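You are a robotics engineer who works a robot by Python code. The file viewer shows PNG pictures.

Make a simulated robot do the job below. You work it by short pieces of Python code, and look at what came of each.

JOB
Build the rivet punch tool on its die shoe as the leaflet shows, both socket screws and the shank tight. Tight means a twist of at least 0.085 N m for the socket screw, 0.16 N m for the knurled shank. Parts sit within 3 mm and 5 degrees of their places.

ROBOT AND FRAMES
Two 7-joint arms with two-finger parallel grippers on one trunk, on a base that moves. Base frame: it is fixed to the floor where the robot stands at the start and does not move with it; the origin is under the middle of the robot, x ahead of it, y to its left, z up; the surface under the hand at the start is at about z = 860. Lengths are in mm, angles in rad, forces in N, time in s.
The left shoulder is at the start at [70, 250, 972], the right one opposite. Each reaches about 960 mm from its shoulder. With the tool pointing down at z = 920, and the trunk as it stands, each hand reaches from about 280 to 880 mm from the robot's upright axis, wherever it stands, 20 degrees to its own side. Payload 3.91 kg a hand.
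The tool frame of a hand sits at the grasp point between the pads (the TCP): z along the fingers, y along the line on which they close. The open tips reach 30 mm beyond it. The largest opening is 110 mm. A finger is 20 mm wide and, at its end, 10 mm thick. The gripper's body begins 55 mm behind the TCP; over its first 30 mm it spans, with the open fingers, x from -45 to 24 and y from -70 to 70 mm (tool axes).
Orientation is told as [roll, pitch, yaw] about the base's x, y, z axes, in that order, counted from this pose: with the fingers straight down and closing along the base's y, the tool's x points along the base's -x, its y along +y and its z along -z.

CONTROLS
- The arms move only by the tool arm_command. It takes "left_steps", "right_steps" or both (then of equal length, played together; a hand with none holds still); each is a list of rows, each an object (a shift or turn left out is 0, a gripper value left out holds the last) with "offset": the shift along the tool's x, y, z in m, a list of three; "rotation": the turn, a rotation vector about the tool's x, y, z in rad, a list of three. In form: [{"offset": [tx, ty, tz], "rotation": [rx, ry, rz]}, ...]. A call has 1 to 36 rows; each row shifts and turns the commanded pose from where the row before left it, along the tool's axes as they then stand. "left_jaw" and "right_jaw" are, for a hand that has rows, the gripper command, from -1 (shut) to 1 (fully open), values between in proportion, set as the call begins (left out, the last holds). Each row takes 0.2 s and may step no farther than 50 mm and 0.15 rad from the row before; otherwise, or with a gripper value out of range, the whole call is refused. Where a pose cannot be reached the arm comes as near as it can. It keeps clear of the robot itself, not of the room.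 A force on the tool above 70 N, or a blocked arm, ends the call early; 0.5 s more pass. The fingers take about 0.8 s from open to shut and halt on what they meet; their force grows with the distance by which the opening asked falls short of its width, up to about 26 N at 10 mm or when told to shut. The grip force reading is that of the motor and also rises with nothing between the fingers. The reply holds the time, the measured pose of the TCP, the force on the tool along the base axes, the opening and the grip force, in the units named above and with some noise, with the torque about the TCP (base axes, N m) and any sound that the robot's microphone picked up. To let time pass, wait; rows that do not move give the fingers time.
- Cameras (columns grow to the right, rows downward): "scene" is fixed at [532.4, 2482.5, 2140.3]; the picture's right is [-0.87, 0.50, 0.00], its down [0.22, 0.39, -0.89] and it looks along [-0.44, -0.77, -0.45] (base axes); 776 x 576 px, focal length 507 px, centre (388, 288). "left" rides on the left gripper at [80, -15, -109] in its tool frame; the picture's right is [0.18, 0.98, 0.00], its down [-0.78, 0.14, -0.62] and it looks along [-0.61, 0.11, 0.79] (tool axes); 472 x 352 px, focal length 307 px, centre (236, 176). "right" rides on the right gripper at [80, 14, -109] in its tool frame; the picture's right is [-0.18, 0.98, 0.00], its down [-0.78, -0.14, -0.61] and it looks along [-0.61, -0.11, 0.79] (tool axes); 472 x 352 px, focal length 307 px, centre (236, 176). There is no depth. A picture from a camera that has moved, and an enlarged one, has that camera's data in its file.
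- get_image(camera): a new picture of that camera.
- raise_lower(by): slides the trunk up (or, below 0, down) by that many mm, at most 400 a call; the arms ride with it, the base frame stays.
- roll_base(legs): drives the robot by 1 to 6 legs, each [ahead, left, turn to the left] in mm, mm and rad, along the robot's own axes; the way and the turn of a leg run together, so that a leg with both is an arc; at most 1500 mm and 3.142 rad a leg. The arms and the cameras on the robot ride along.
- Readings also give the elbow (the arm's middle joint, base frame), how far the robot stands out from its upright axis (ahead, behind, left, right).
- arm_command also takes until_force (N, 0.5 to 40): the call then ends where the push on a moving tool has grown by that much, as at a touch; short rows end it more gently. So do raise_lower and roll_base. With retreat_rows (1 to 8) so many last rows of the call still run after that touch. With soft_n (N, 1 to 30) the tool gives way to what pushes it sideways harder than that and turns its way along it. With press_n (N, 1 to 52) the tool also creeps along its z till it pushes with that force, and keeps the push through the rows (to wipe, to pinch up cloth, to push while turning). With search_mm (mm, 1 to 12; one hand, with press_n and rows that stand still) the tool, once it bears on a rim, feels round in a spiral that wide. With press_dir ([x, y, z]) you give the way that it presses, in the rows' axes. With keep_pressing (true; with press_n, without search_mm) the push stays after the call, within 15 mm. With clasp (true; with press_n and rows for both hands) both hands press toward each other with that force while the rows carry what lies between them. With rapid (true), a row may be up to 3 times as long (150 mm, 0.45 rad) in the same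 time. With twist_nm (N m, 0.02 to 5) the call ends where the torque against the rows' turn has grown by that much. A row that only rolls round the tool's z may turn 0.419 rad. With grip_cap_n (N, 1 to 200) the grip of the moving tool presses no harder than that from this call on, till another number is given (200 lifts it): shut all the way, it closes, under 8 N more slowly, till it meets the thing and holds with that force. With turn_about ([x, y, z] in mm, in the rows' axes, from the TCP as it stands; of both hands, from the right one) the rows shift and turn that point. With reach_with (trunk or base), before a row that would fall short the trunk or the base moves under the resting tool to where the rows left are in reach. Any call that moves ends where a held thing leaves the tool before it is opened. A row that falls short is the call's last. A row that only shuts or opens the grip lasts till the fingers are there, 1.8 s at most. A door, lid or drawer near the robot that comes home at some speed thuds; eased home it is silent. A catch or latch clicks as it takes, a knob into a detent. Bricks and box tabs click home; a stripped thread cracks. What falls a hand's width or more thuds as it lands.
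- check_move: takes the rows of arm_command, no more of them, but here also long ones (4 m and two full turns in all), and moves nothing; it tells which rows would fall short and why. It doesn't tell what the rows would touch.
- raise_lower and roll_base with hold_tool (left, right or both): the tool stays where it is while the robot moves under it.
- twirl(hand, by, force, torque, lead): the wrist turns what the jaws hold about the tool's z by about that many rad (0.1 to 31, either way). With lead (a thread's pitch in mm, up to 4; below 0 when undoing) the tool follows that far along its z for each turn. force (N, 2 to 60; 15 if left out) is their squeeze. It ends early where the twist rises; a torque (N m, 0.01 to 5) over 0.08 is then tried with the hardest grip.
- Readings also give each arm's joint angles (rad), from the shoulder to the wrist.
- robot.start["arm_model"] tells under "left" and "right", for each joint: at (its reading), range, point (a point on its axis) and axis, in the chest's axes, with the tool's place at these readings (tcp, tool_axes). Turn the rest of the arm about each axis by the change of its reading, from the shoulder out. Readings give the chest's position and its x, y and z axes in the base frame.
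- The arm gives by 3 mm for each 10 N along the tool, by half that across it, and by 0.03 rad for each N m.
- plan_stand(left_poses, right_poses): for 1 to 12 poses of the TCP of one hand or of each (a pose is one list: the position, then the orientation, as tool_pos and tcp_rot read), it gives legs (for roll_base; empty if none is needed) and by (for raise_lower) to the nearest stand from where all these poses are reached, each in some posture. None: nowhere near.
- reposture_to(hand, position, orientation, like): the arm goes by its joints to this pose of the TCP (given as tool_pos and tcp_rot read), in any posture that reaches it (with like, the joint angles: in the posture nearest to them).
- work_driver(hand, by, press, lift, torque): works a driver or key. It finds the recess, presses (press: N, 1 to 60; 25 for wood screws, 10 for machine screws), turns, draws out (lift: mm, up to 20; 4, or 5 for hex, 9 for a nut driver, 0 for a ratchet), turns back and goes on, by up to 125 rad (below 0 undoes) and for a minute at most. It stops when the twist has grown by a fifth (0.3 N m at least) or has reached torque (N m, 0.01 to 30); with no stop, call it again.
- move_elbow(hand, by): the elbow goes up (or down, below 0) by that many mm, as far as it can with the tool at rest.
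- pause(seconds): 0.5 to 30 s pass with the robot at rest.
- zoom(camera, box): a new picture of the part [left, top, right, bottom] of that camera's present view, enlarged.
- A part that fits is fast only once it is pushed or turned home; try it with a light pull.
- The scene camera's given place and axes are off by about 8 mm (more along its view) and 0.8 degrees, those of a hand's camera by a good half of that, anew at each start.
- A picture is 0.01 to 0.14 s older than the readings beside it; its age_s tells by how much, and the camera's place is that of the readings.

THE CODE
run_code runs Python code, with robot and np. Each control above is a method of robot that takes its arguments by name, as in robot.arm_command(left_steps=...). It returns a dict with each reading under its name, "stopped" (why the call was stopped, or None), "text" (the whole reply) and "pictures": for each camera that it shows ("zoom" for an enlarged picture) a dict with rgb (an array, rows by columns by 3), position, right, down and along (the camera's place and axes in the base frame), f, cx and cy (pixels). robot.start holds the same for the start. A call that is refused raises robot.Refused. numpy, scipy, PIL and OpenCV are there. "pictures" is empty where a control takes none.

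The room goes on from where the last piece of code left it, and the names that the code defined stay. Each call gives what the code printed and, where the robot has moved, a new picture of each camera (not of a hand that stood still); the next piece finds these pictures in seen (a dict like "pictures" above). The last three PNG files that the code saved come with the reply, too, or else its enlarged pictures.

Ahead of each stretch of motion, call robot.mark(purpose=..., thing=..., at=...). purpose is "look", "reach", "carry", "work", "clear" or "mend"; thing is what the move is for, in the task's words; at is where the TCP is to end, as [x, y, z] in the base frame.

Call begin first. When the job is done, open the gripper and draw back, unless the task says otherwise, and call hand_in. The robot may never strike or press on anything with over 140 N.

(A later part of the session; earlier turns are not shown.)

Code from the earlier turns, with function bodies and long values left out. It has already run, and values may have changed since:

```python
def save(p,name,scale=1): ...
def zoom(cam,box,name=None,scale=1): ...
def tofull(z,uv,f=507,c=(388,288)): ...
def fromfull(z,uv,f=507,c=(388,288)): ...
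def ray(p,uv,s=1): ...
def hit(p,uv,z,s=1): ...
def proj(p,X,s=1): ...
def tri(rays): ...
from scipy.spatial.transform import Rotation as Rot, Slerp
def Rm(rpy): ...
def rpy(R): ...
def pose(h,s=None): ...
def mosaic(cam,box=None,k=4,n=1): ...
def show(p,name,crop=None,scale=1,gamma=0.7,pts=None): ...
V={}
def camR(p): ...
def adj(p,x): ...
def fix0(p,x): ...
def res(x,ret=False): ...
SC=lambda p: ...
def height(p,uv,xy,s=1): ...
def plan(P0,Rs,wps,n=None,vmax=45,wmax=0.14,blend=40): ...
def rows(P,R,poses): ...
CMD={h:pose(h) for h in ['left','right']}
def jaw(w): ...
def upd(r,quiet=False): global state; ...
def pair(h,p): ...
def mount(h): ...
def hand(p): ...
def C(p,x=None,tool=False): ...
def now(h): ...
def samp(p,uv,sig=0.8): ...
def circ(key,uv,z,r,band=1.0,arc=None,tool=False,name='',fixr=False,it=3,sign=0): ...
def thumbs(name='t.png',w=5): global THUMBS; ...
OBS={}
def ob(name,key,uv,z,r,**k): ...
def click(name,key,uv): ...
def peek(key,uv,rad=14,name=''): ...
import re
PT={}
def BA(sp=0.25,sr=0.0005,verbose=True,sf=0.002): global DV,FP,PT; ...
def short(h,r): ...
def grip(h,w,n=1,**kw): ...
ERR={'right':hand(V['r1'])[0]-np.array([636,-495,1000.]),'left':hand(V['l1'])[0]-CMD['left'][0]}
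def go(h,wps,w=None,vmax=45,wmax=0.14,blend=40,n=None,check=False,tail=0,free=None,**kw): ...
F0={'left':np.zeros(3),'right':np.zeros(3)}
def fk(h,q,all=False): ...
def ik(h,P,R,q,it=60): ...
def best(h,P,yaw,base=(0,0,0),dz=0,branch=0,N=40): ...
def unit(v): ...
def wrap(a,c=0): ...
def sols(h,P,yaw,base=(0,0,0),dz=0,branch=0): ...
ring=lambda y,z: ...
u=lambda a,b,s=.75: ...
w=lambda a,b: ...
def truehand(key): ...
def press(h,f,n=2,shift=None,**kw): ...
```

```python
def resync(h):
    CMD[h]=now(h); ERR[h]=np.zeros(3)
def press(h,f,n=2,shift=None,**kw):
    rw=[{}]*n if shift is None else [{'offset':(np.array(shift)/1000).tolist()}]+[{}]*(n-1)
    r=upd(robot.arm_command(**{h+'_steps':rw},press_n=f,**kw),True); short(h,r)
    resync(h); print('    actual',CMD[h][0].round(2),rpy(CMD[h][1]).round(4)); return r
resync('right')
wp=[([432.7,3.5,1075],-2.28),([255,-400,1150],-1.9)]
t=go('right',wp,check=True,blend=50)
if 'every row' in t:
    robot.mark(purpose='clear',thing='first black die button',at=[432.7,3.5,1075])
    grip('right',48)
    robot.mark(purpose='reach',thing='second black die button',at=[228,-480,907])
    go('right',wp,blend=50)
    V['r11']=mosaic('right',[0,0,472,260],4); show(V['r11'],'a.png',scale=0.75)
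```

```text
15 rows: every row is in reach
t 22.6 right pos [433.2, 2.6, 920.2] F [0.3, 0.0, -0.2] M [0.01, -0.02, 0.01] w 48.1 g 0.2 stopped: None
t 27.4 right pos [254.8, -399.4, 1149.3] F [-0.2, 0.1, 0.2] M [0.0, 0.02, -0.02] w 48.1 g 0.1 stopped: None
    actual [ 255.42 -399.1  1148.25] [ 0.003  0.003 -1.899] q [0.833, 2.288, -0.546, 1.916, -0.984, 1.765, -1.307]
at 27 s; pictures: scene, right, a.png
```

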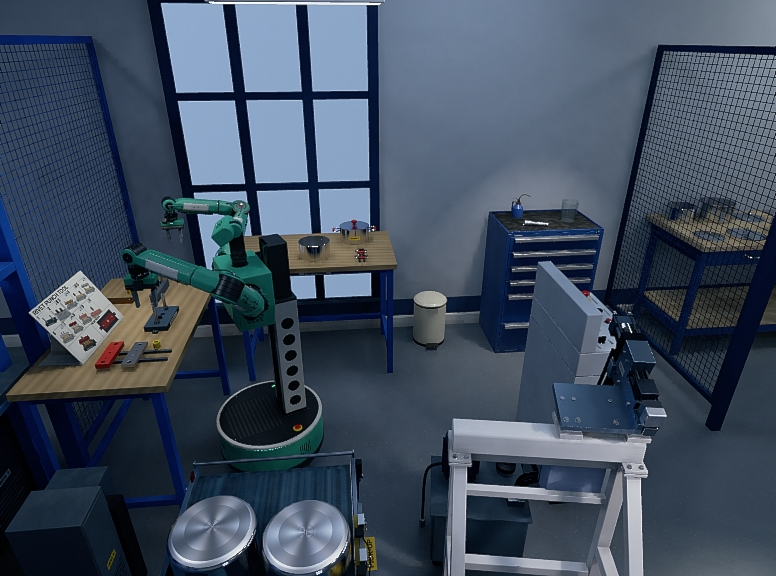

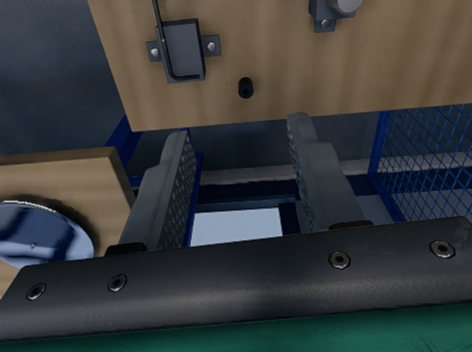

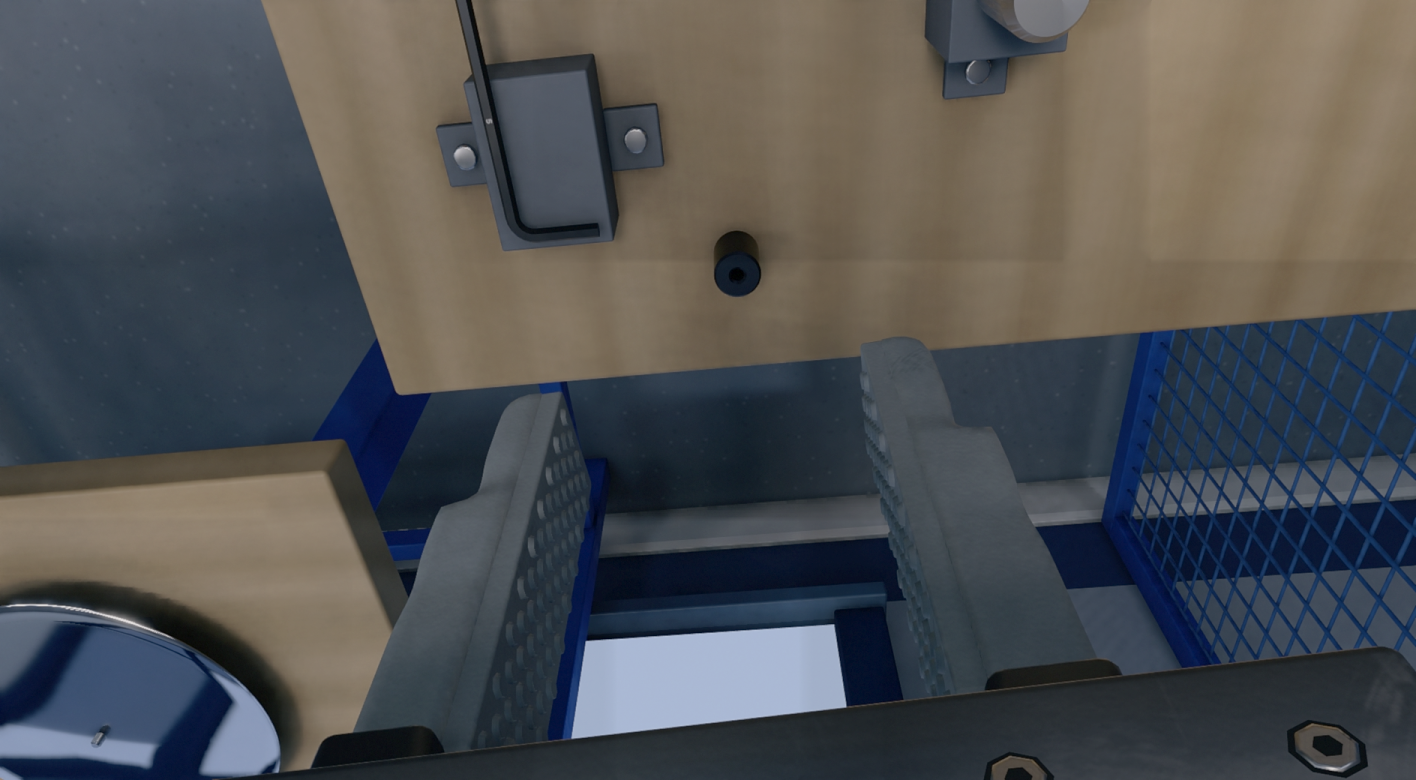

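```python
o=ob('b2','r11',u(737,273),886,10,band=1.5,arc=(-85,85)); b=o['c']
print('block',hit(C('r11'),u(593,54),863),hit(C('r11'),u(618,212),863),hit(C('r11'),u(613,240),885))
go('right',[([b[0],b[1],990],-0.85),([b[0],b[1],932],-0.8)])
V['r12']=mosaic('right',[180,70,300,165],4); show(V['r12'],'a.png')
o=ob('b2','r12',b,886,10,band=3,arc=(-85,85),it=5)
P,R=now('right'); print('in tool',R.T@(o['c']-P)); thumbs()
```

```text
r11 b2 c [ 230.285 -466.915  886.   ] r 9.87 mad 0.027
block [ 218.987 -370.26   863.   ] [ 194.742 -426.412  863.   ] [ 192.314 -429.562  885.   ]
t 30.0 right pos [228.1, -469.8, 931.0] F [-0.1, -0.6, -0.3] M [0.03, 0.0, 0.01] w 48.1 g 0.1 stopped: None
    actual [ 226.1  -470.09  930.08] [ 0.001  0.003 -0.797] q [1.159, 2.211, -1.272, 2.007, -1.363, 1.433, -2.525]
r12 b2 c [ 226.946 -467.329  886.   ] r 11.98 mad 0.190
in tool [ 1.274  2.504 44.089]
at 30 s; pictures: scene, right, a.png, t.png
```

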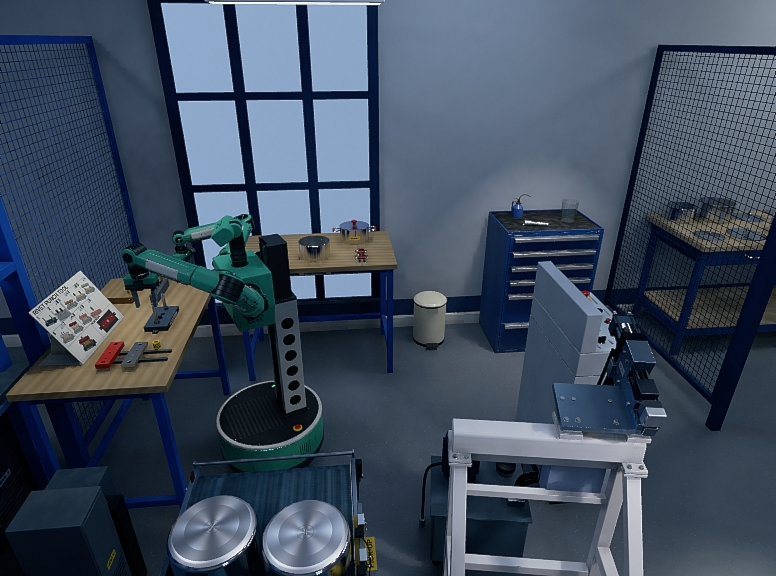

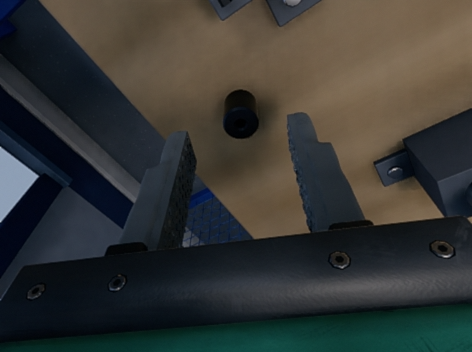

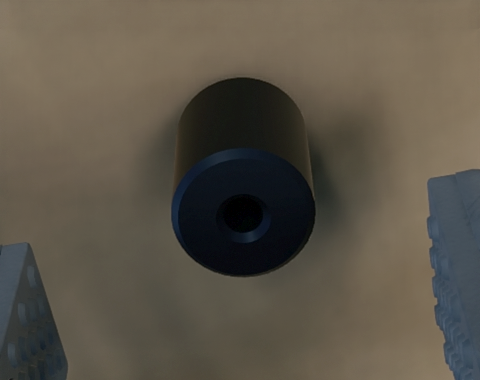

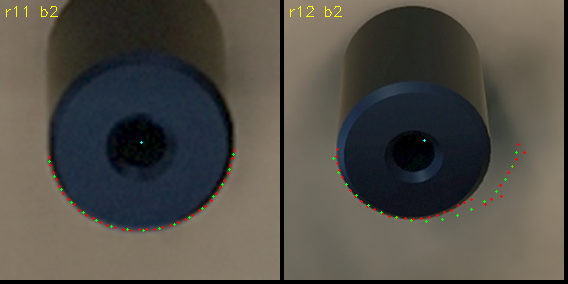

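```python
o=ob('b2','r12',(243.5,212),886,10,band=1,arc=(-85,85)); b=o['c']
P,R=now('right'); d=R.T@(o['c']-P); print('in tool',d)
assert abs(o['r']-10)<.3
zr=C('r12')['position'][2]-10/o['rr']; b=hit(C('r12'),o['uv'],zr); print('by size',b)
robot.mark(purpose='reach',thing='second black die button',at=[b[0],b[1],zr+21.5])
r=go('right',[([b[0],b[1],zr+21.5],-0.8)],vmax=12,until_force=5)
V['r13']=mosaic('right',[180,90,298,178],4)
o=ob('b2','r13',b,zr,10,band=1.8,arc=(-85,85),it=4,sign=1)
P,R=now('right'); d=R.T@(o['c']-P); print('in tool',d)
if not r['stopped'] and np.hypot(d[0],d[1])<2 and abs(o['r']-10)<.4:
    grip('right',0)
    V['r14']=mosaic('right',[180,90,298,178],4)
    circ('r14',d,d[2]-1,9,band=.8,arc=(120,240),tool=True,fixr=True); circ('r14',d,d[2]+22.5,10,band=1.2,arc=(100,260),tool=True); print(hand(V['r14'])[0])
thumbs()
```

```text
r12 b2 c [ 226.77  -469.536  886.   ] r 9.92 mad 0.004
in tool [-0.181  0.835 44.084]
by size [ 227.149 -470.061  884.794]
t 31.5 right pos [228.9, -468.5, 909.4] F [-0.6, -0.5, -0.5] M [0.01, 0.01, -0.01] w 48.1 g 0.0 stopped: None
    actual [ 228.69 -467.85  909.29] [ 0.004  0.003 -0.8  ] q [1.169, 2.196, -1.332, 2.011, -1.396, 1.389, -2.513]
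r13 b2 c [ 228.571 -468.53   884.794] r 10.16 mad 0.033
in tool [-0.49  -0.647 24.489]
t 32.4 right pos [229.6, -468.3, 908.0] F [0.2, 0.2, 0.6] M [-0.03, -0.01, -0.02] w 19.1 g 26.1 stopped: None
r14  c [-0.383 -0.267 23.489] r 9.00 mad 0.020
r14  c [ 0.389 -0.081 46.989] r 10.03 mad 0.021
[ 229.895 -469.393  908.574]
at 32 s; pictures: scene, right, t.png
```

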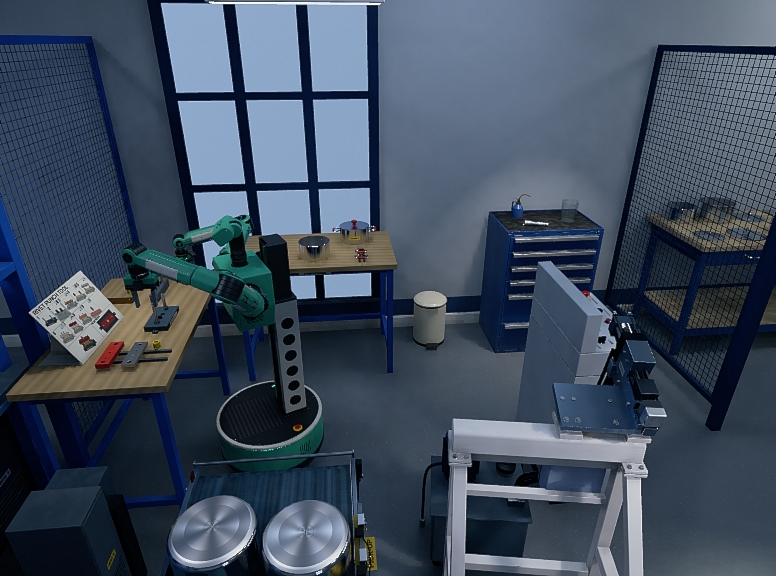

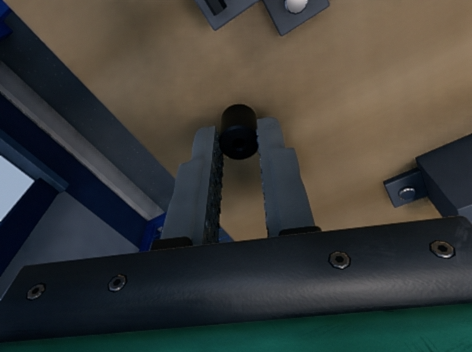

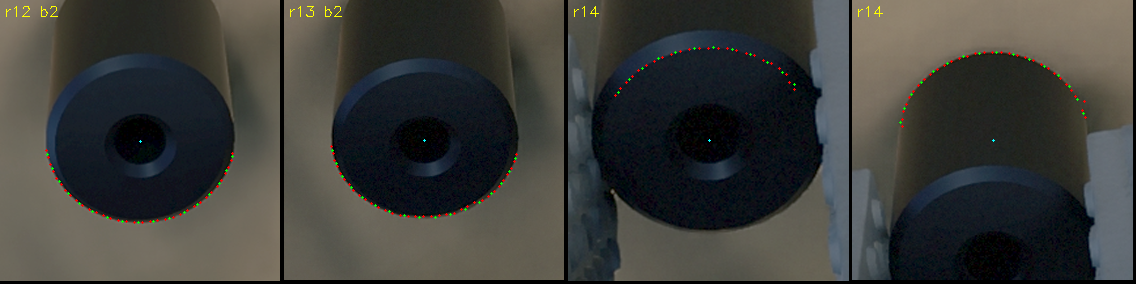

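```python
def hand(p):
    if 'hand' in p: return p['hand']
    m,M=mount(p['cam']); R=camR(p)@M.T; return np.array(p['position'])-R@m,R
def meas(h):
    P1,R1=now(h); P2,R2=pose(h); return (P1+P2)/2,Rot.from_matrix([R1,R2]).mean().as_matrix()
def resync(h):
    CMD[h]=meas(h); ERR[h]=np.zeros(3)
def est(h): return CMD[h][0]+ERR[h]
def look(key,box=None,k=4,n=1):
    h='right' if key[0]=='r' else 'left'; p=mosaic(h,box or [0,0,472,260],k,n); P,R=meas(h)
    p['hand']=(est(h),R); p['meas']=P; V[key]=p; return p
def go(h,wps,w=None,vmax=45,wmax=0.14,blend=40,n=None,check=False,tail=0,**kw):
    err=ERR[h]
    ps=plan(*CMD[h],[(np.array(p,float)-err,o) for p,o in wps],n=n,vmax=vmax,wmax=wmax,blend=blend)
    rw=rows(*CMD[h],ps)+[{}]*tail
    if check: 
        t=robot.check_move(**{h+'_steps':rw})['text']; print(len(rw),'rows:',t); return t
    a={h+'_steps':rw,**kw}
    if w is not None: a[h+'_jaw']=jaw(w)
    dist=np.linalg.norm(ps[-1][0]-CMD[h][0])
    r=upd(robot.arm_command(**a),True); short(h,r)
    P,R=meas(h)
    if r['stopped'] and "row's line" in r['stopped'] and 'soft_n' not in kw:
        L=np.array([CMD[h][0]]+[p for p,_ in ps]); t=np.linspace(0,len(L)-1,2000); Ld=np.stack([np.interp(t,np.arange(len(L)),L[:,j]) for j in range(3)],1)
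        i=np.linalg.norm(Ld+err-P,axis=1).argmin(); CMD[h]=(Ld[i],ps[min(len(ps)-1,int(t[i]))][1])
    elif r['stopped'] or 'press_n' in kw or 'soft_n' in kw: resync(h)
    else:
        CMD[h]=ps[-1]
        if np.linalg.norm(np.array(r[h+'_force'])-F0[h])<3: ERR[h]=err+(0.7 if dist>120 else 0.25)*(P-est(h))
    print('    meas',P.round(2),'est',est(h).round(2),rpy(R).round(4),'q',r.get(h+'_joint angles'))
    return r
def intool(key,X):
    P,R=hand(V[key]); return R.T@(np.array(X)-P)
def bysize(key,o,r,tool=False):
    p=C(key,tool=tool); return hit(p,o['uv'],p['position'][2]+(1 if tool else -1)*r/o['rr'])
ERR['right']=np.array([229.2,-468.5,908.8])-CMD['right'][0]; print(ERR)
wp=[([232,-462,1010],-0.75),([385,-110,1062],0.5),([415,-36,1052],0.7)]
t=go('right',wp,check=True,blend=70)
if 'every row' in t:
    robot.mark(purpose='carry',thing='second black die button',at=[415,-36,922])
    go('right',wp,blend=70); look('r15'); show(V['r15'],'a.png',scale=.75)
```

```text
{'right': array([-1.462, -0.552, -1.365]), 'left': array([0., 0., 0.])}
15 rows: every row is in reach
t 37.0 right pos [416.3, -35.8, 1054.1] F [-0.2, 0.5, -0.6] M [0.02, 0.0, 0.0] w 19.1 g 25.8 stopped: None
    meas [ 416.01  -35.61 1053.4 ] est [ 415.71  -35.73 1052.98] [ 0.003 -0.002  0.694] q [1.77, 0.974, -1.26, 2.208, -1.185, 1.871, -2.524]
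at 37 s; pictures: scene, right, a.png
```

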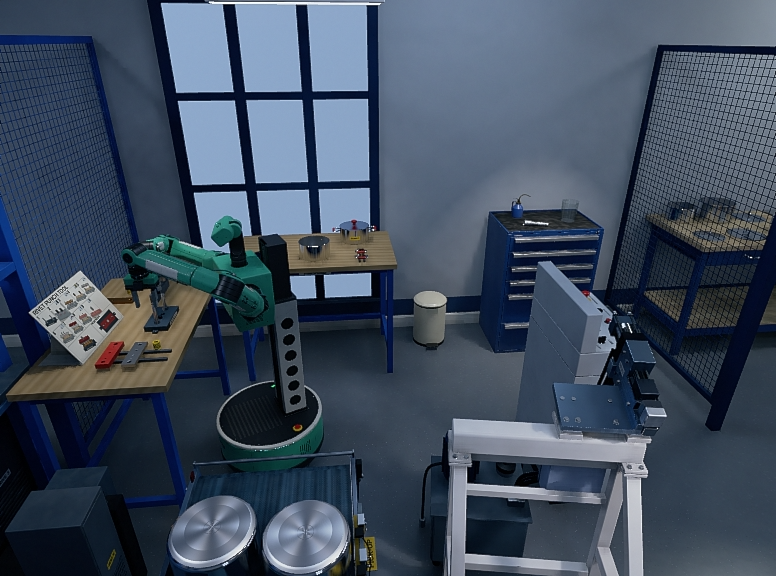

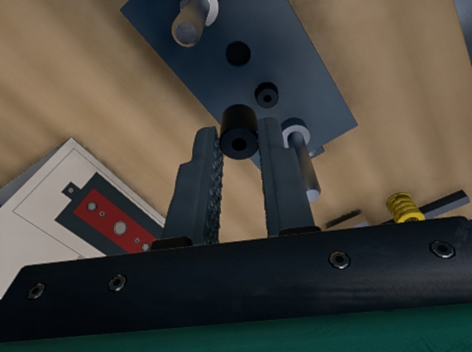

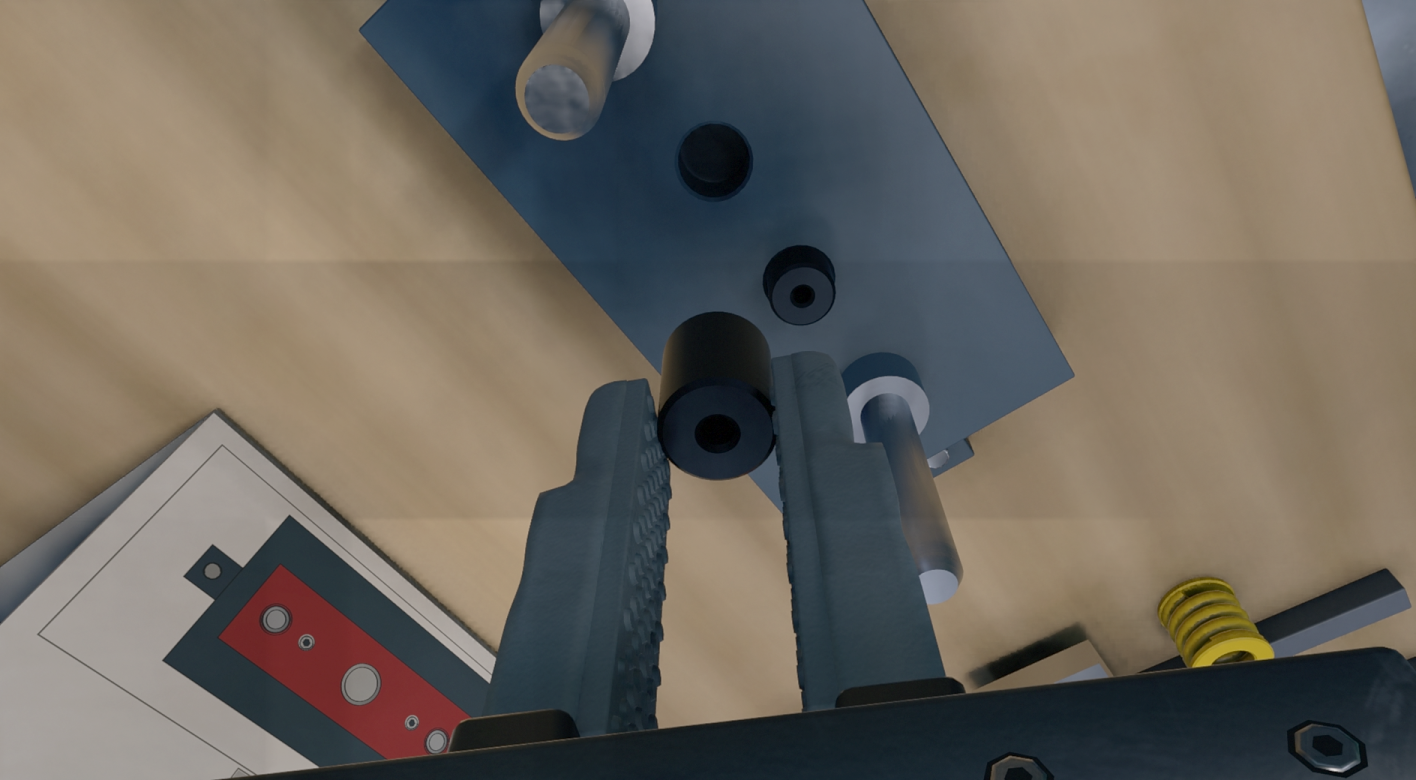

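```python
ob('hR','r15',u(715,162),888.5,11.25,band=.6)
ob('pR','r15',u(557,99),982,6,band=.7)
ob('pL','r15',u(937,587),988.4,6,band=.8,arc=(-200,40))
ob('cL','r15',u(888,410),903,14.2,band=1,arc=(-270,-60))
circ('r15',u(803,296),898.5,9,band=.5,name='b1 seated')
for k,key,uv in [('sh1','r15',u(359,30)),('sh3','r15',u(1075,376)),('lc','r15',u(216,411))]: click(k,key,uv); peek(key,uv,name=k)
OBS.pop('b2',None)
EXTRA=[lambda X,c:(X['pL']-X['cL'])[:2]/0.1, lambda X,c:np.array([X[k][2]-X['hR'][2] for k in ['hL','sh1','sh3']])/0.3]
BA(sp=.9,sr=.0015,verbose=['hL','hR','pL','cL','sh1','sh3','lc'])
for k in ['hR','pL','cL']: print(k,[(v,round(o['rr']*(C(v)['position'][2]+DV[re.match(r'[a-z]\d+',v).group()][5]-PT[k][2]),2)) for v,o in OBS[k].items()])
mid=(PT['hL']+PT['hR'])/2; pR=2*mid-PT['pL']; print('mid',mid,'pR',height(adj(C('r15'),DV['r15']),OBS['pR']['r15']['uv'],pR),pR,DV['r15'])
thumbs()
```

```text
r15 hR c [414.413 -36.286 888.5  ] r 11.23 mad 0.015
r15 pR c [395.152 -80.473 982.   ] r 5.79 mad 0.015
r15 pL c [450.814  47.271 988.4  ] r 5.81 mad 0.073
r15 cL c [451.661  48.834 903.   ] r 13.84 mad 0.073
r15 b1 seated c [432.614   4.883 898.5  ] r 9.12 mad 0.021
cost 13.6 finger [ 9.623  0.605 27.517] [0.055 0.124 1.591]
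right [ 3.555 -1.812 -1.956  0.576 -1.41   2.43  -0.049] sd [1.4 1.9 1.3 0.4 0.3 1.6 1.7]
left [-2.295  0.791  6.82  -4.405 -1.144  0.874 -0.17 ] sd [2.1 3.1 1.6 0.5 0.4 1.6 1.9]
fing [0.14, 0.13, 0.08, 0.16, 0.05, 0.08, 0.06, 0.04, 0.03, 0.08, 0.1, 0.12, 0.11, 0.0]
lc [ 589.99 -147.64  866.05] {'l0': 0.06, 'r0': 0.22, 'r15': 0.14}
hL [432.85   4.63 890.18] {'r7': 0.01, 'r8': 0.0}
hR [415.32 -35.64 890.07] {'r7': 0.09, 'r15': 0.09}
pL [451.97  48.46 988.56] {'r7': 0.01, 'r8f': 0.04, 'r9f': 0.06, 'r15': 0.1}
sh1 [ 432.27 -133.24  889.62] {'r7': 0.09, 'r8f': 0.07, 'r15': 0.04}
cL [451.91  48.47 905.92] {'r8f': 0.0, 'r15': 0.0}
sh3 [415.9  102.27 889.71] {'r8f': 0.01, 'r15': 0.02}
hR [('r7', np.float64(11.15)), ('r15', np.float64(11.18))]
pL [('r7', np.float64(5.84)), ('r8f', np.float64(5.77)), ('r9f', np.float64(5.7)), ('r15', np.float64(5.81))]
cL [('r8f', np.float64(14.04)), ('r15', np.float64(13.7))]
mid [424.084 -15.505 890.125] pR [396.182 -79.813 981.907] [396.201 -79.468 791.695] [ 0.    -0.002  0.     0.466  0.526  0.452]
at 37 s; pictures: t.png
```

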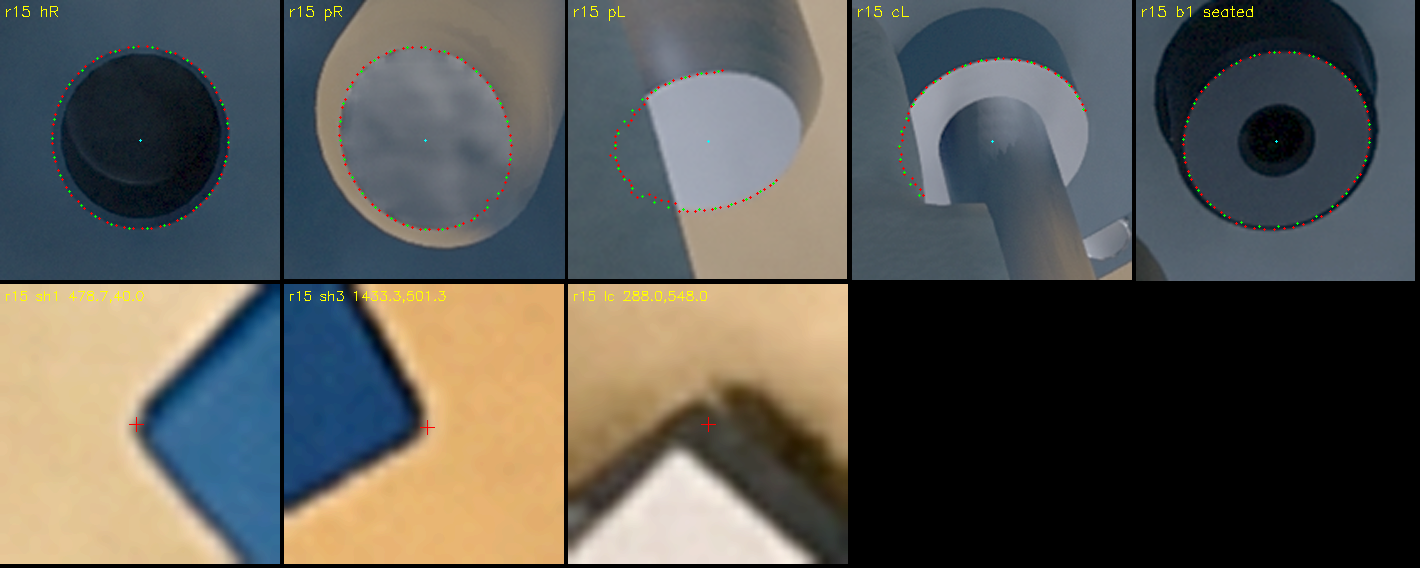

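```python
click('lc','r15',(285,550))
h_=hit(C('r15'),OBS['hR']['r15']['uv'],889.6); print(h_)
go('right',[([h_[0],h_[1],944],0.7)],vmax=30)
p=look('r16',[180,75,298,163],4); show(p,'a.png',scale=2,gamma=.5)
o=ob('hR','r16',h_,889.6,11.2,band=1.2,arc=(85,275),it=4)
print('hole in tool',intool('r16',o['c']))
circ('r16',(0,0,0),45.5,10,band=1.5,arc=(100,260),tool=True)
circ('r16',(0,0,0),22.7,10,band=1.2,arc=(-60,60),tool=True)
thumbs()
```

```text
[414.454 -36.39  889.6  ]
t 38.6 right pos [415.8, -37.8, 943.6] F [-0.1, -1.0, -0.2] M [0.01, 0.01, 0.01] w 19.1 g 25.5 stopped: None
    meas [415.09 -37.95 943.74] est [414.61 -36.78 943.93] [ 0.002 -0.002  0.703] q [1.581, 1.037, -1.377, 2.314, -1.431, 1.712, -2.555]
r16 hR c [414.279 -34.772 889.6  ] r 11.17 mad 0.023
hole in tool [-0.957  1.619 54.339]
r16  c [ 1.119  0.058 45.5  ] r 9.93 mad 0.013
r16  c [ 0.245 -0.113 22.7  ] r 9.84 mad 0.027
at 39 s; pictures: scene, right, a.png, t.png
```

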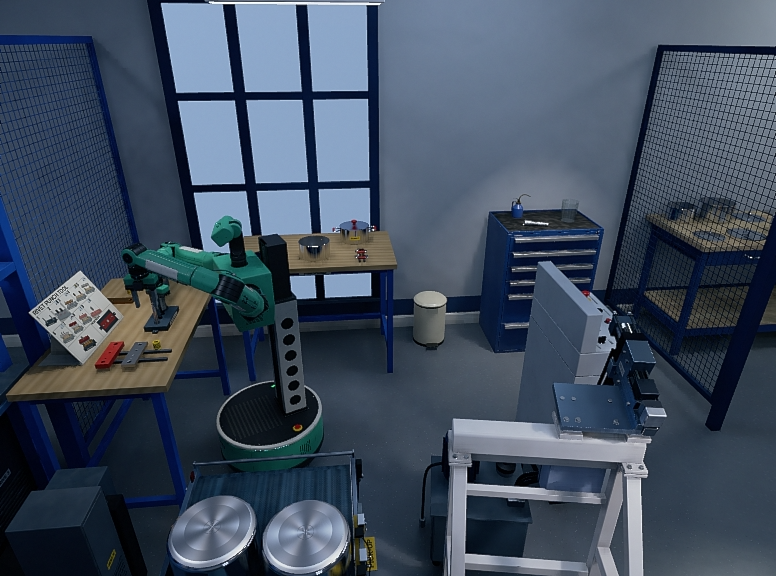

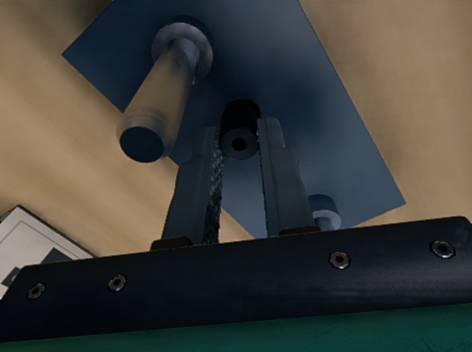

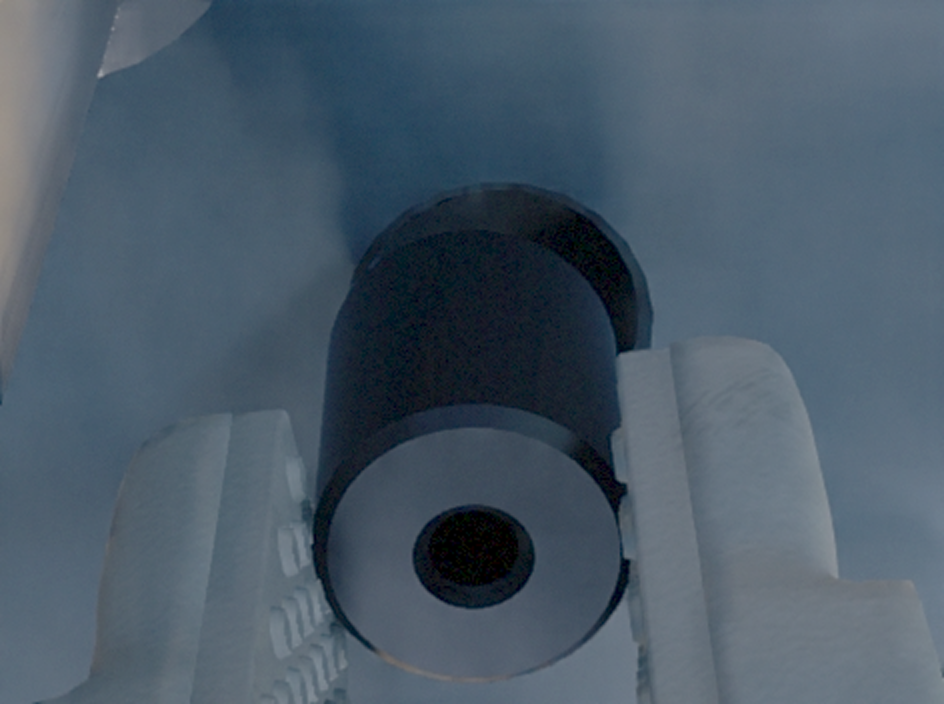

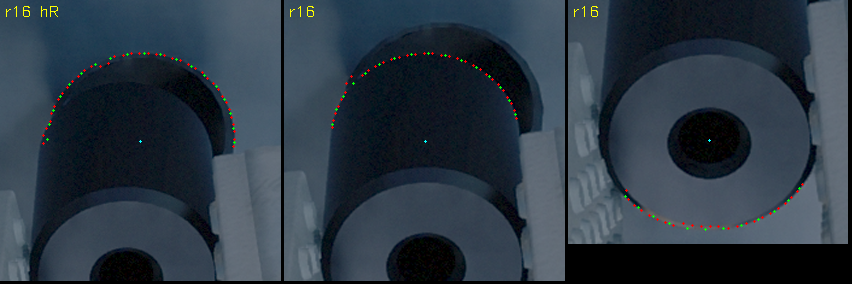

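```python
def rel(h,d): return est(h)+CMD[h][1]@np.array(d,float)
T_=rel('right',[-1.6,1.6,0])
r=go('right',[([T_[0],T_[1],939],0.7),([T_[0],T_[1],918],0.7)],vmax=4,blend=2,until_force=6)
robot.mark(purpose='work',thing='second black die button',at=[T_[0],T_[1],922])
if meas('right')[0][2]>926: r=press('right',10,search_mm=2.5)
p=look('r17',[180,75,298,163],4); show(p,'a.png',scale=2,gamma=.5);
```

```text
t 40.8 right pos [415.7, -34.9, 922.3] F [3.1, -0.4, -0.2] M [-0.04, -0.04, 0.03] w 19.1 g 25.9 stopped: stopped in row 9 (right hand): the force on the tool changed by as much as was asked; the commanded pose now lies on the row's line, as far along as the tool got
    ["stopped in row 9 (right hand): the force on the tool changed by as much as was asked; the commanded pose now lies on the row's line, as far along as the tool got"]
    meas [414.92 -35.32 923.09] est [414.81 -34.52 923.09] [-0.003 -0.005  0.701] q [1.539, 1.031, -1.398, 2.325, -1.491, 1.686, -2.545]
at 41 s; pictures: scene, right, a.png
```

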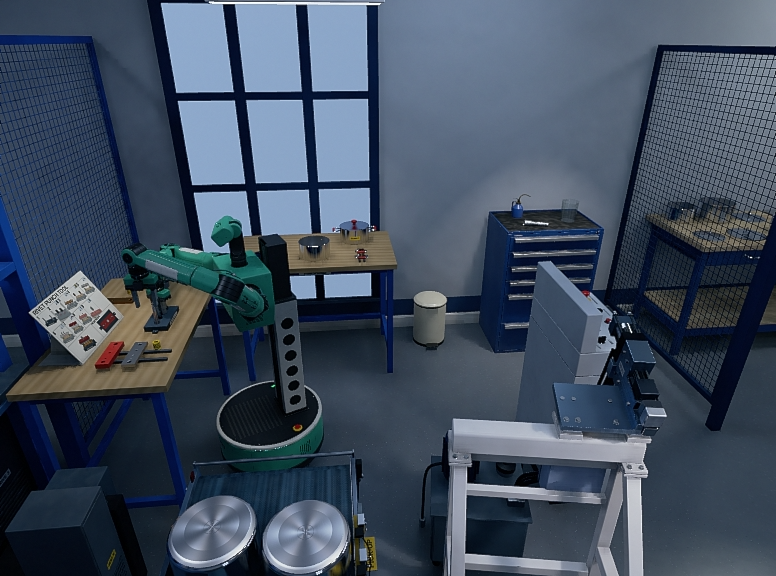

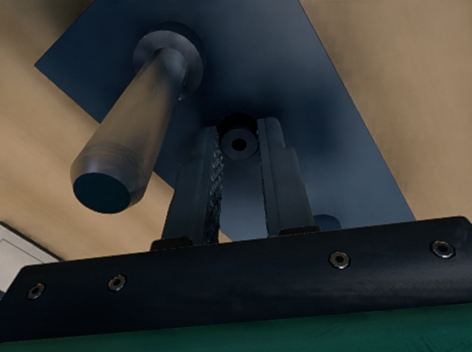

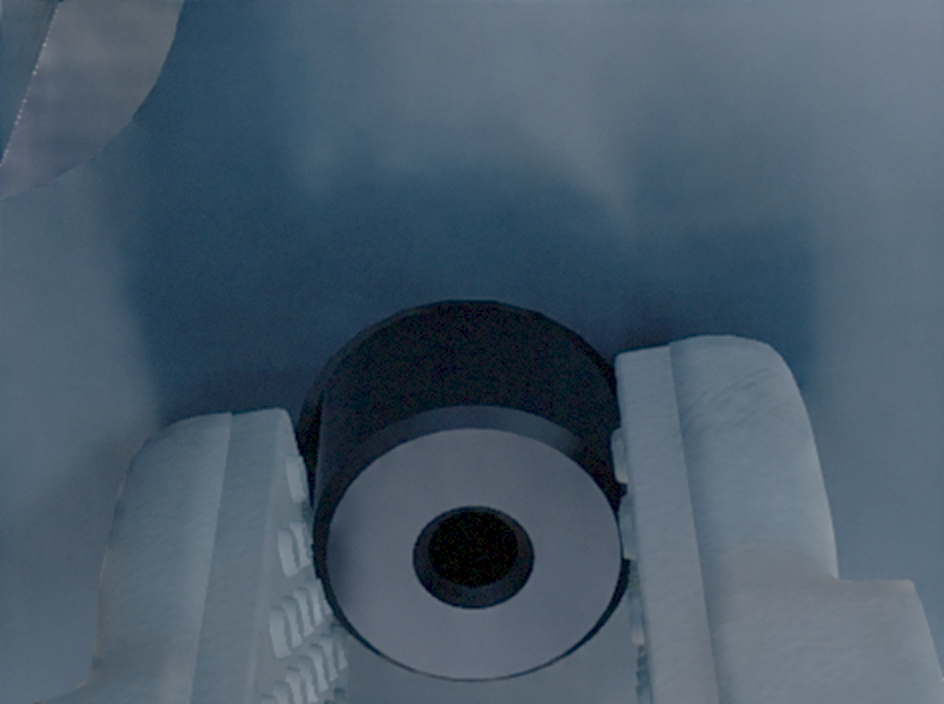

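```python
bc=(PT['bN']+PT['bF'])/2; by=np.arctan2(*(PT['bF']-PT['bN'])[1::-1]); print(bc,by)
E=est('right')
wp=[([E[0],E[1],1065],0.7),([bc[0],bc[1],1030],by+.1),([bc[0],bc[1],945],by)]
t=go('right',wp,check=True,blend=45)
if 'every row' in t:
    robot.mark(purpose='clear',thing='second black die button',at=[E[0],E[1],1065])
    grip('right',82)
    robot.mark(purpose='reach',thing='brass stripper plate',at=[bc[0],bc[1],894])
    go('right',wp,blend=45)
    look('r18'); show(V['r18'],'a.png',scale=.75,pts=[proj(C('r18'),np.array([PT[k] for k in ['bN','bF','bs1','bs2','bc','bc3']]))])
```

```text
[ 607.503 -356.46   871.901] -0.4390207261545038
15 rows: every row is in reach
t 41.5 right pos [414.5, -35.1, 923.1] F [-0.1, -0.8, -0.6] M [0.0, 0.0, 0.02] w 81.4 g 0.1 stopped: None
t 45.5 right pos [606.7, -358.0, 942.9] F [0.3, -0.3, -0.2] M [-0.01, 0.01, 0.02] w 81.4 g 0.1 stopped: None
    meas [ 606.96 -357.24  943.38] est [ 607.12 -357.01  943.87] [ 0.002  0.006 -0.437] q [1.564, 1.173, -1.393, 1.381, -1.604, 1.738, -2.499]
at 46 s; pictures: scene, right, a.png
```

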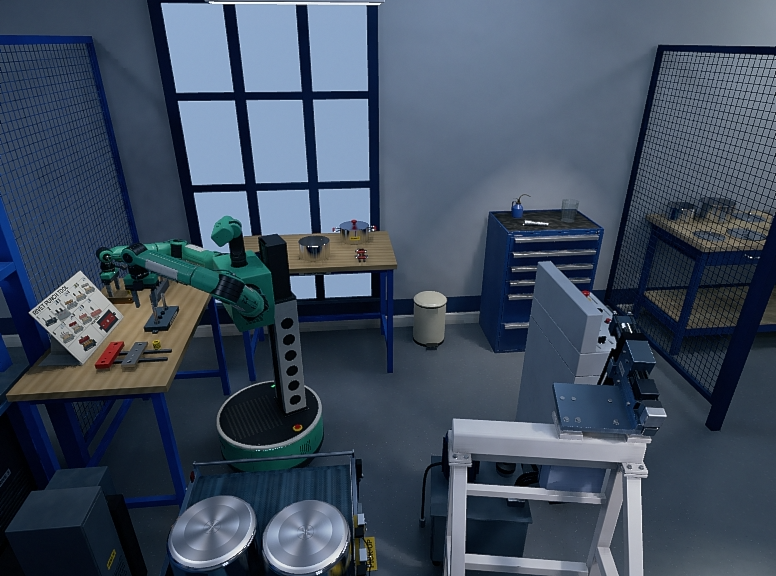

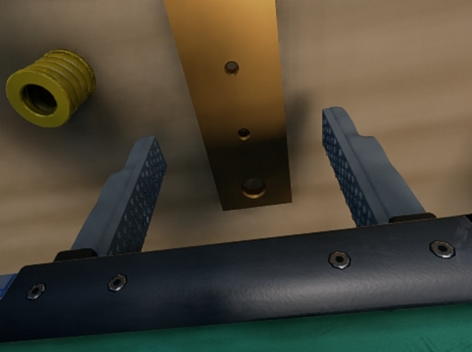

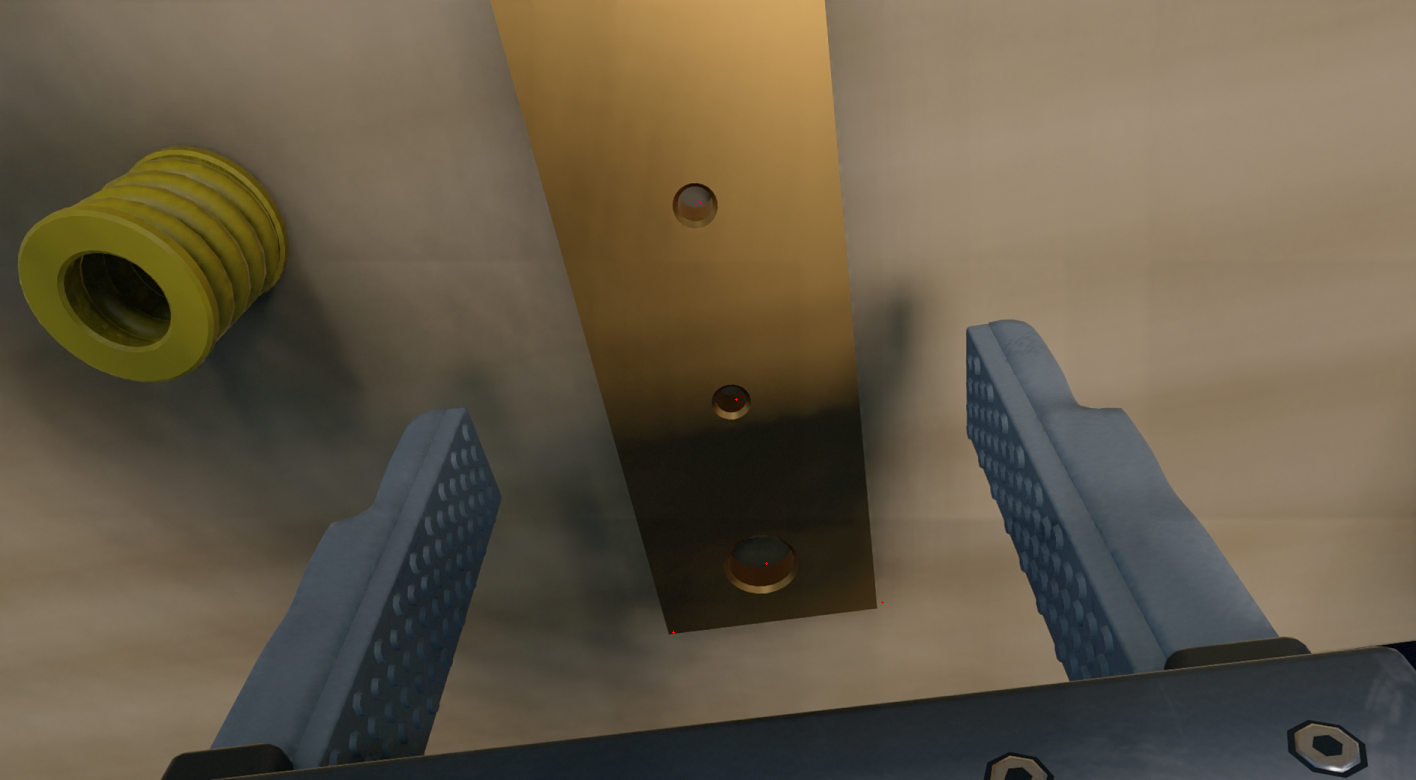

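```python
o1=ob('bs1','r18',u(695,205),872.3,4.3,band=.5); o2=ob('bs2','r18',u(731,402),872.3,4.3,band=.5); o3=ob('bF','r18',u(761,565),872.3,9.5,band=.6)
ob('spR','r18',u(119,295),900,15.7,band=1,arc=(-90,90)); circ('r18',u(115,298),901,9.2,band=.5,name='spring bore')
click('bc','r18',u(876.5,607.5)); click('bc3','r18',u(669,634))
print('spacing',np.linalg.norm(o1['c']-o2['c']),np.linalg.norm(o1['c']-o3['c']))
sc_=92/np.linalg.norm(o1['c']-o3['c']); cam=C('r18')['position']; Q=[cam+(o['c']-cam)*sc_ for o in (o1,o2,o3)]
bc=(Q[0]+Q[1])/2; by2=np.arctan2(*(Q[2]-Q[0])[1::-1]); print(bc,by2)
assert np.linalg.norm(bc-[607.5,-356.5,872.3])<4
r=go('right',[([bc[0],bc[1],bc[2]+21],by)],vmax=15,until_force=5)
p=look('r19',[150,0,330,240],3); show(p,'a.png')
o1=circ('r19',Q[0],bc[2],4.3,band=1.5,it=4); o2=circ('r19',Q[1],bc[2],4.3,band=1.5,it=4)
print(intool('r19',o1['c']),intool('r19',o2['c']))
thumbs()
```

```text
r18 bs1 c [ 587.406 -348.352  872.3  ] r 4.35 mad 0.010
r18 bs2 c [ 627.213 -367.101  872.3  ] r 4.38 mad 0.021
r18 bF c [ 670.799 -387.597  872.3  ] r 9.40 mad 0.055
r18 spR c [ 535.319 -434.869  900.   ] r 15.63 mad 0.057
r18 spring bore c [ 535.435 -433.778  901.   ] r 8.69 mad 0.041
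spacing 44.001811774889234 92.16634096754827
[ 607.188 -357.643  872.622] -0.4398522494130486
t 47.9 right pos [607.3, -358.2, 894.5] F [-0.1, -0.2, -0.1] M [-0.01, 0.01, 0.06] w 81.4 g 0.2 stopped: None
    meas [ 606.96 -358.1   895.12] est [ 607.13 -357.76  894.  ] [ 0.001  0.006 -0.436] q [1.484, 1.185, -1.408, 1.395, -1.616, 1.646, -2.499]
r19  c [ 587.136 -347.392  872.622] r 4.25 mad 0.002
r19  c [ 626.029 -365.677  872.622] r 4.28 mad 0.033
[22.379  0.93  21.504] [-20.597   0.793  21.256]
at 48 s; pictures: scene, right, a.png, t.png
```

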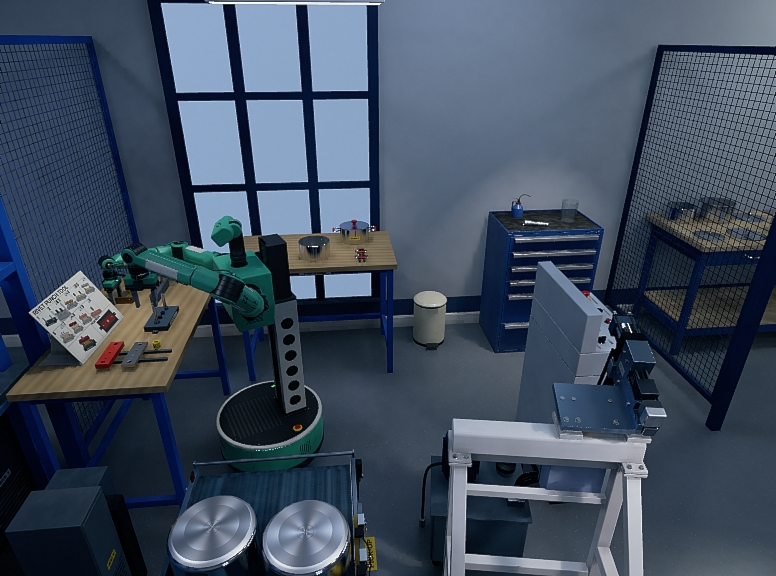

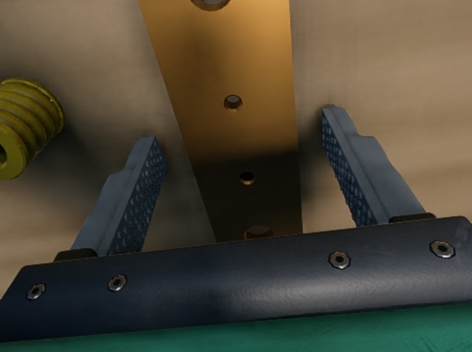

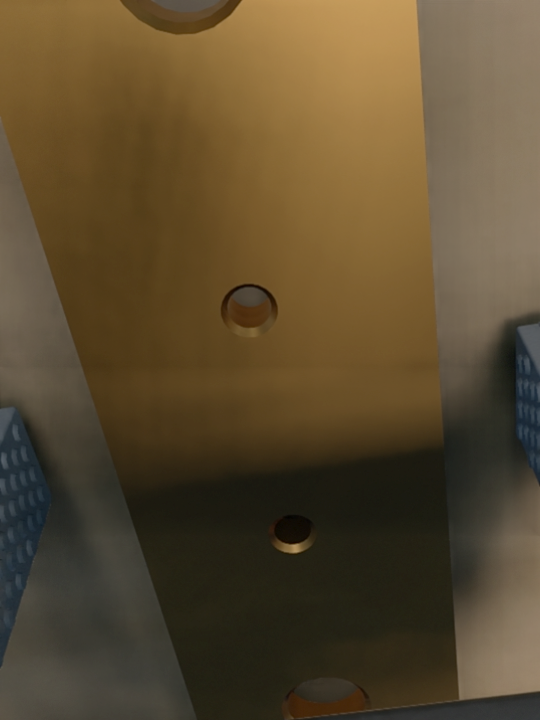

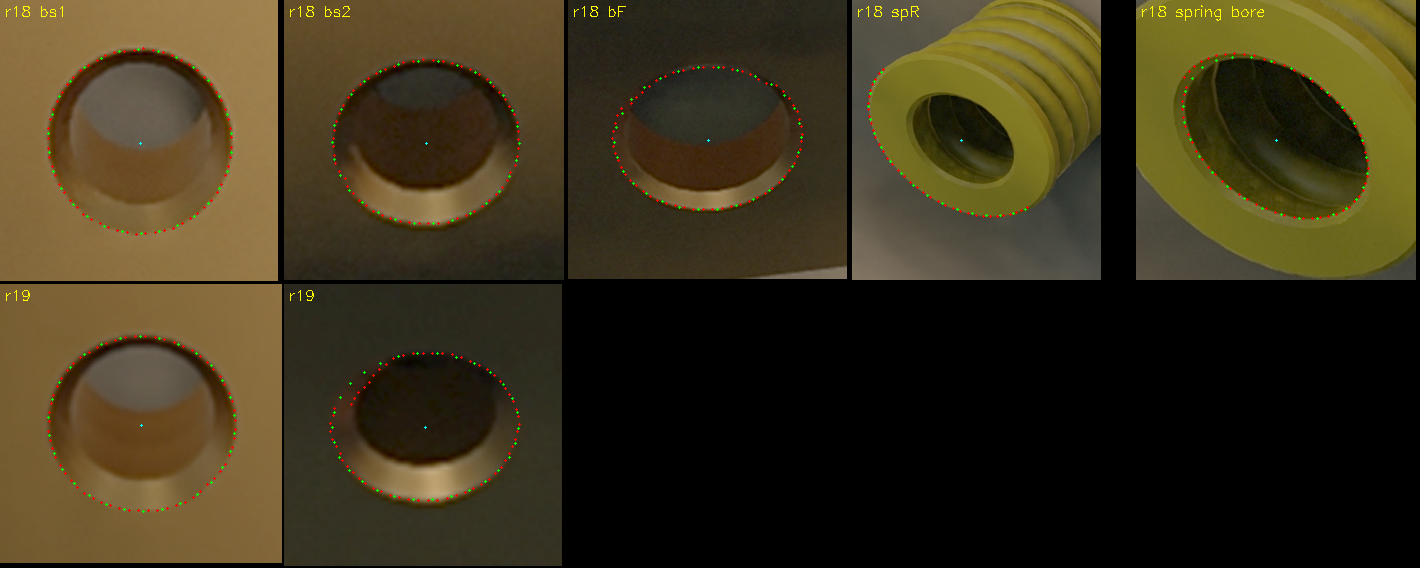

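```python
T_=rel('right',[-.5,.5,4.2])
r=go('right',[(T_,by)],vmax=4,until_force=4)
r=grip('right',0)
def plate(key,holes,z0,band=1.2):
    """holes: [(x along plate, chamfer radius)], pose of plate in tool frame"""
    z=z0; cs=[np.array([x,0,0.]) for x,_ in holes]; cam=C(key,tool=True)['position']
    os_=[circ(key,c,z,r,band=band,it=4,tool=True) for c,(x,r) in zip(cs,holes)]
    s=abs(holes[0][0]-holes[-1][0])/np.linalg.norm(os_[0]['c']-os_[-1]['c'])
    Q=[cam+(o['c']-cam)*s for o in os_]; d=unit(Q[0]-Q[-1]); c=Q[0]-d*holes[0][0]
    print('plate centre in tool',c,'angle',np.arctan2(d[1],d[0]),'radii',[round(o['r']*s,2) for o in os_]); return c,np.arctan2(d[1],d[0])
p=look('r20',[150,0,330,240],3); plate('r20',[(22,4.35),(-22,4.35)],20.3)
assert 50<r['right_width']<58
robot.mark(purpose='carry',thing='brass stripper plate',at=[424,-15.5,936])
E=est('right'); wp=[([E[0],E[1],1010],by-.05),([470,-120,1050],-1.75),([424.1,-15.5,1040],-1.9816)]
t=go('right',wp,check=True,blend=50,vmax=40)
thumbs()
```

```text
t 48.7 right pos [609.1, -358.5, 891.6] F [0.4, -0.4, 0.1] M [0.0, -0.04, 0.02] w 81.4 g 0.2 stopped: None
    meas [ 608.42 -359.07  891.61] est [ 607.95 -357.91  890.25] [ 0.001  0.006 -0.438] q [1.477, 1.183, -1.41, 1.388, -1.616, 1.637, -2.503]
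t 49.8 right pos [607.3, -357.9, 889.7] F [-0.8, 0.7, -0.2] M [-0.06, -0.07, -0.02] w 55.9 g 25.8 stopped: None
r20  c [21.053 -0.128 20.3  ] r 4.40 mad 0.023
r20  c [-22.346  -0.074  20.3  ] r 3.37 mad 0.066
plate centre in tool [-1.77  -0.283 22.055] angle -0.0012543283259593442 radii [np.float64(4.46), np.float64(3.42)]
16 rows: every row is in reach
at 50 s; pictures: scene, right, t.png
```

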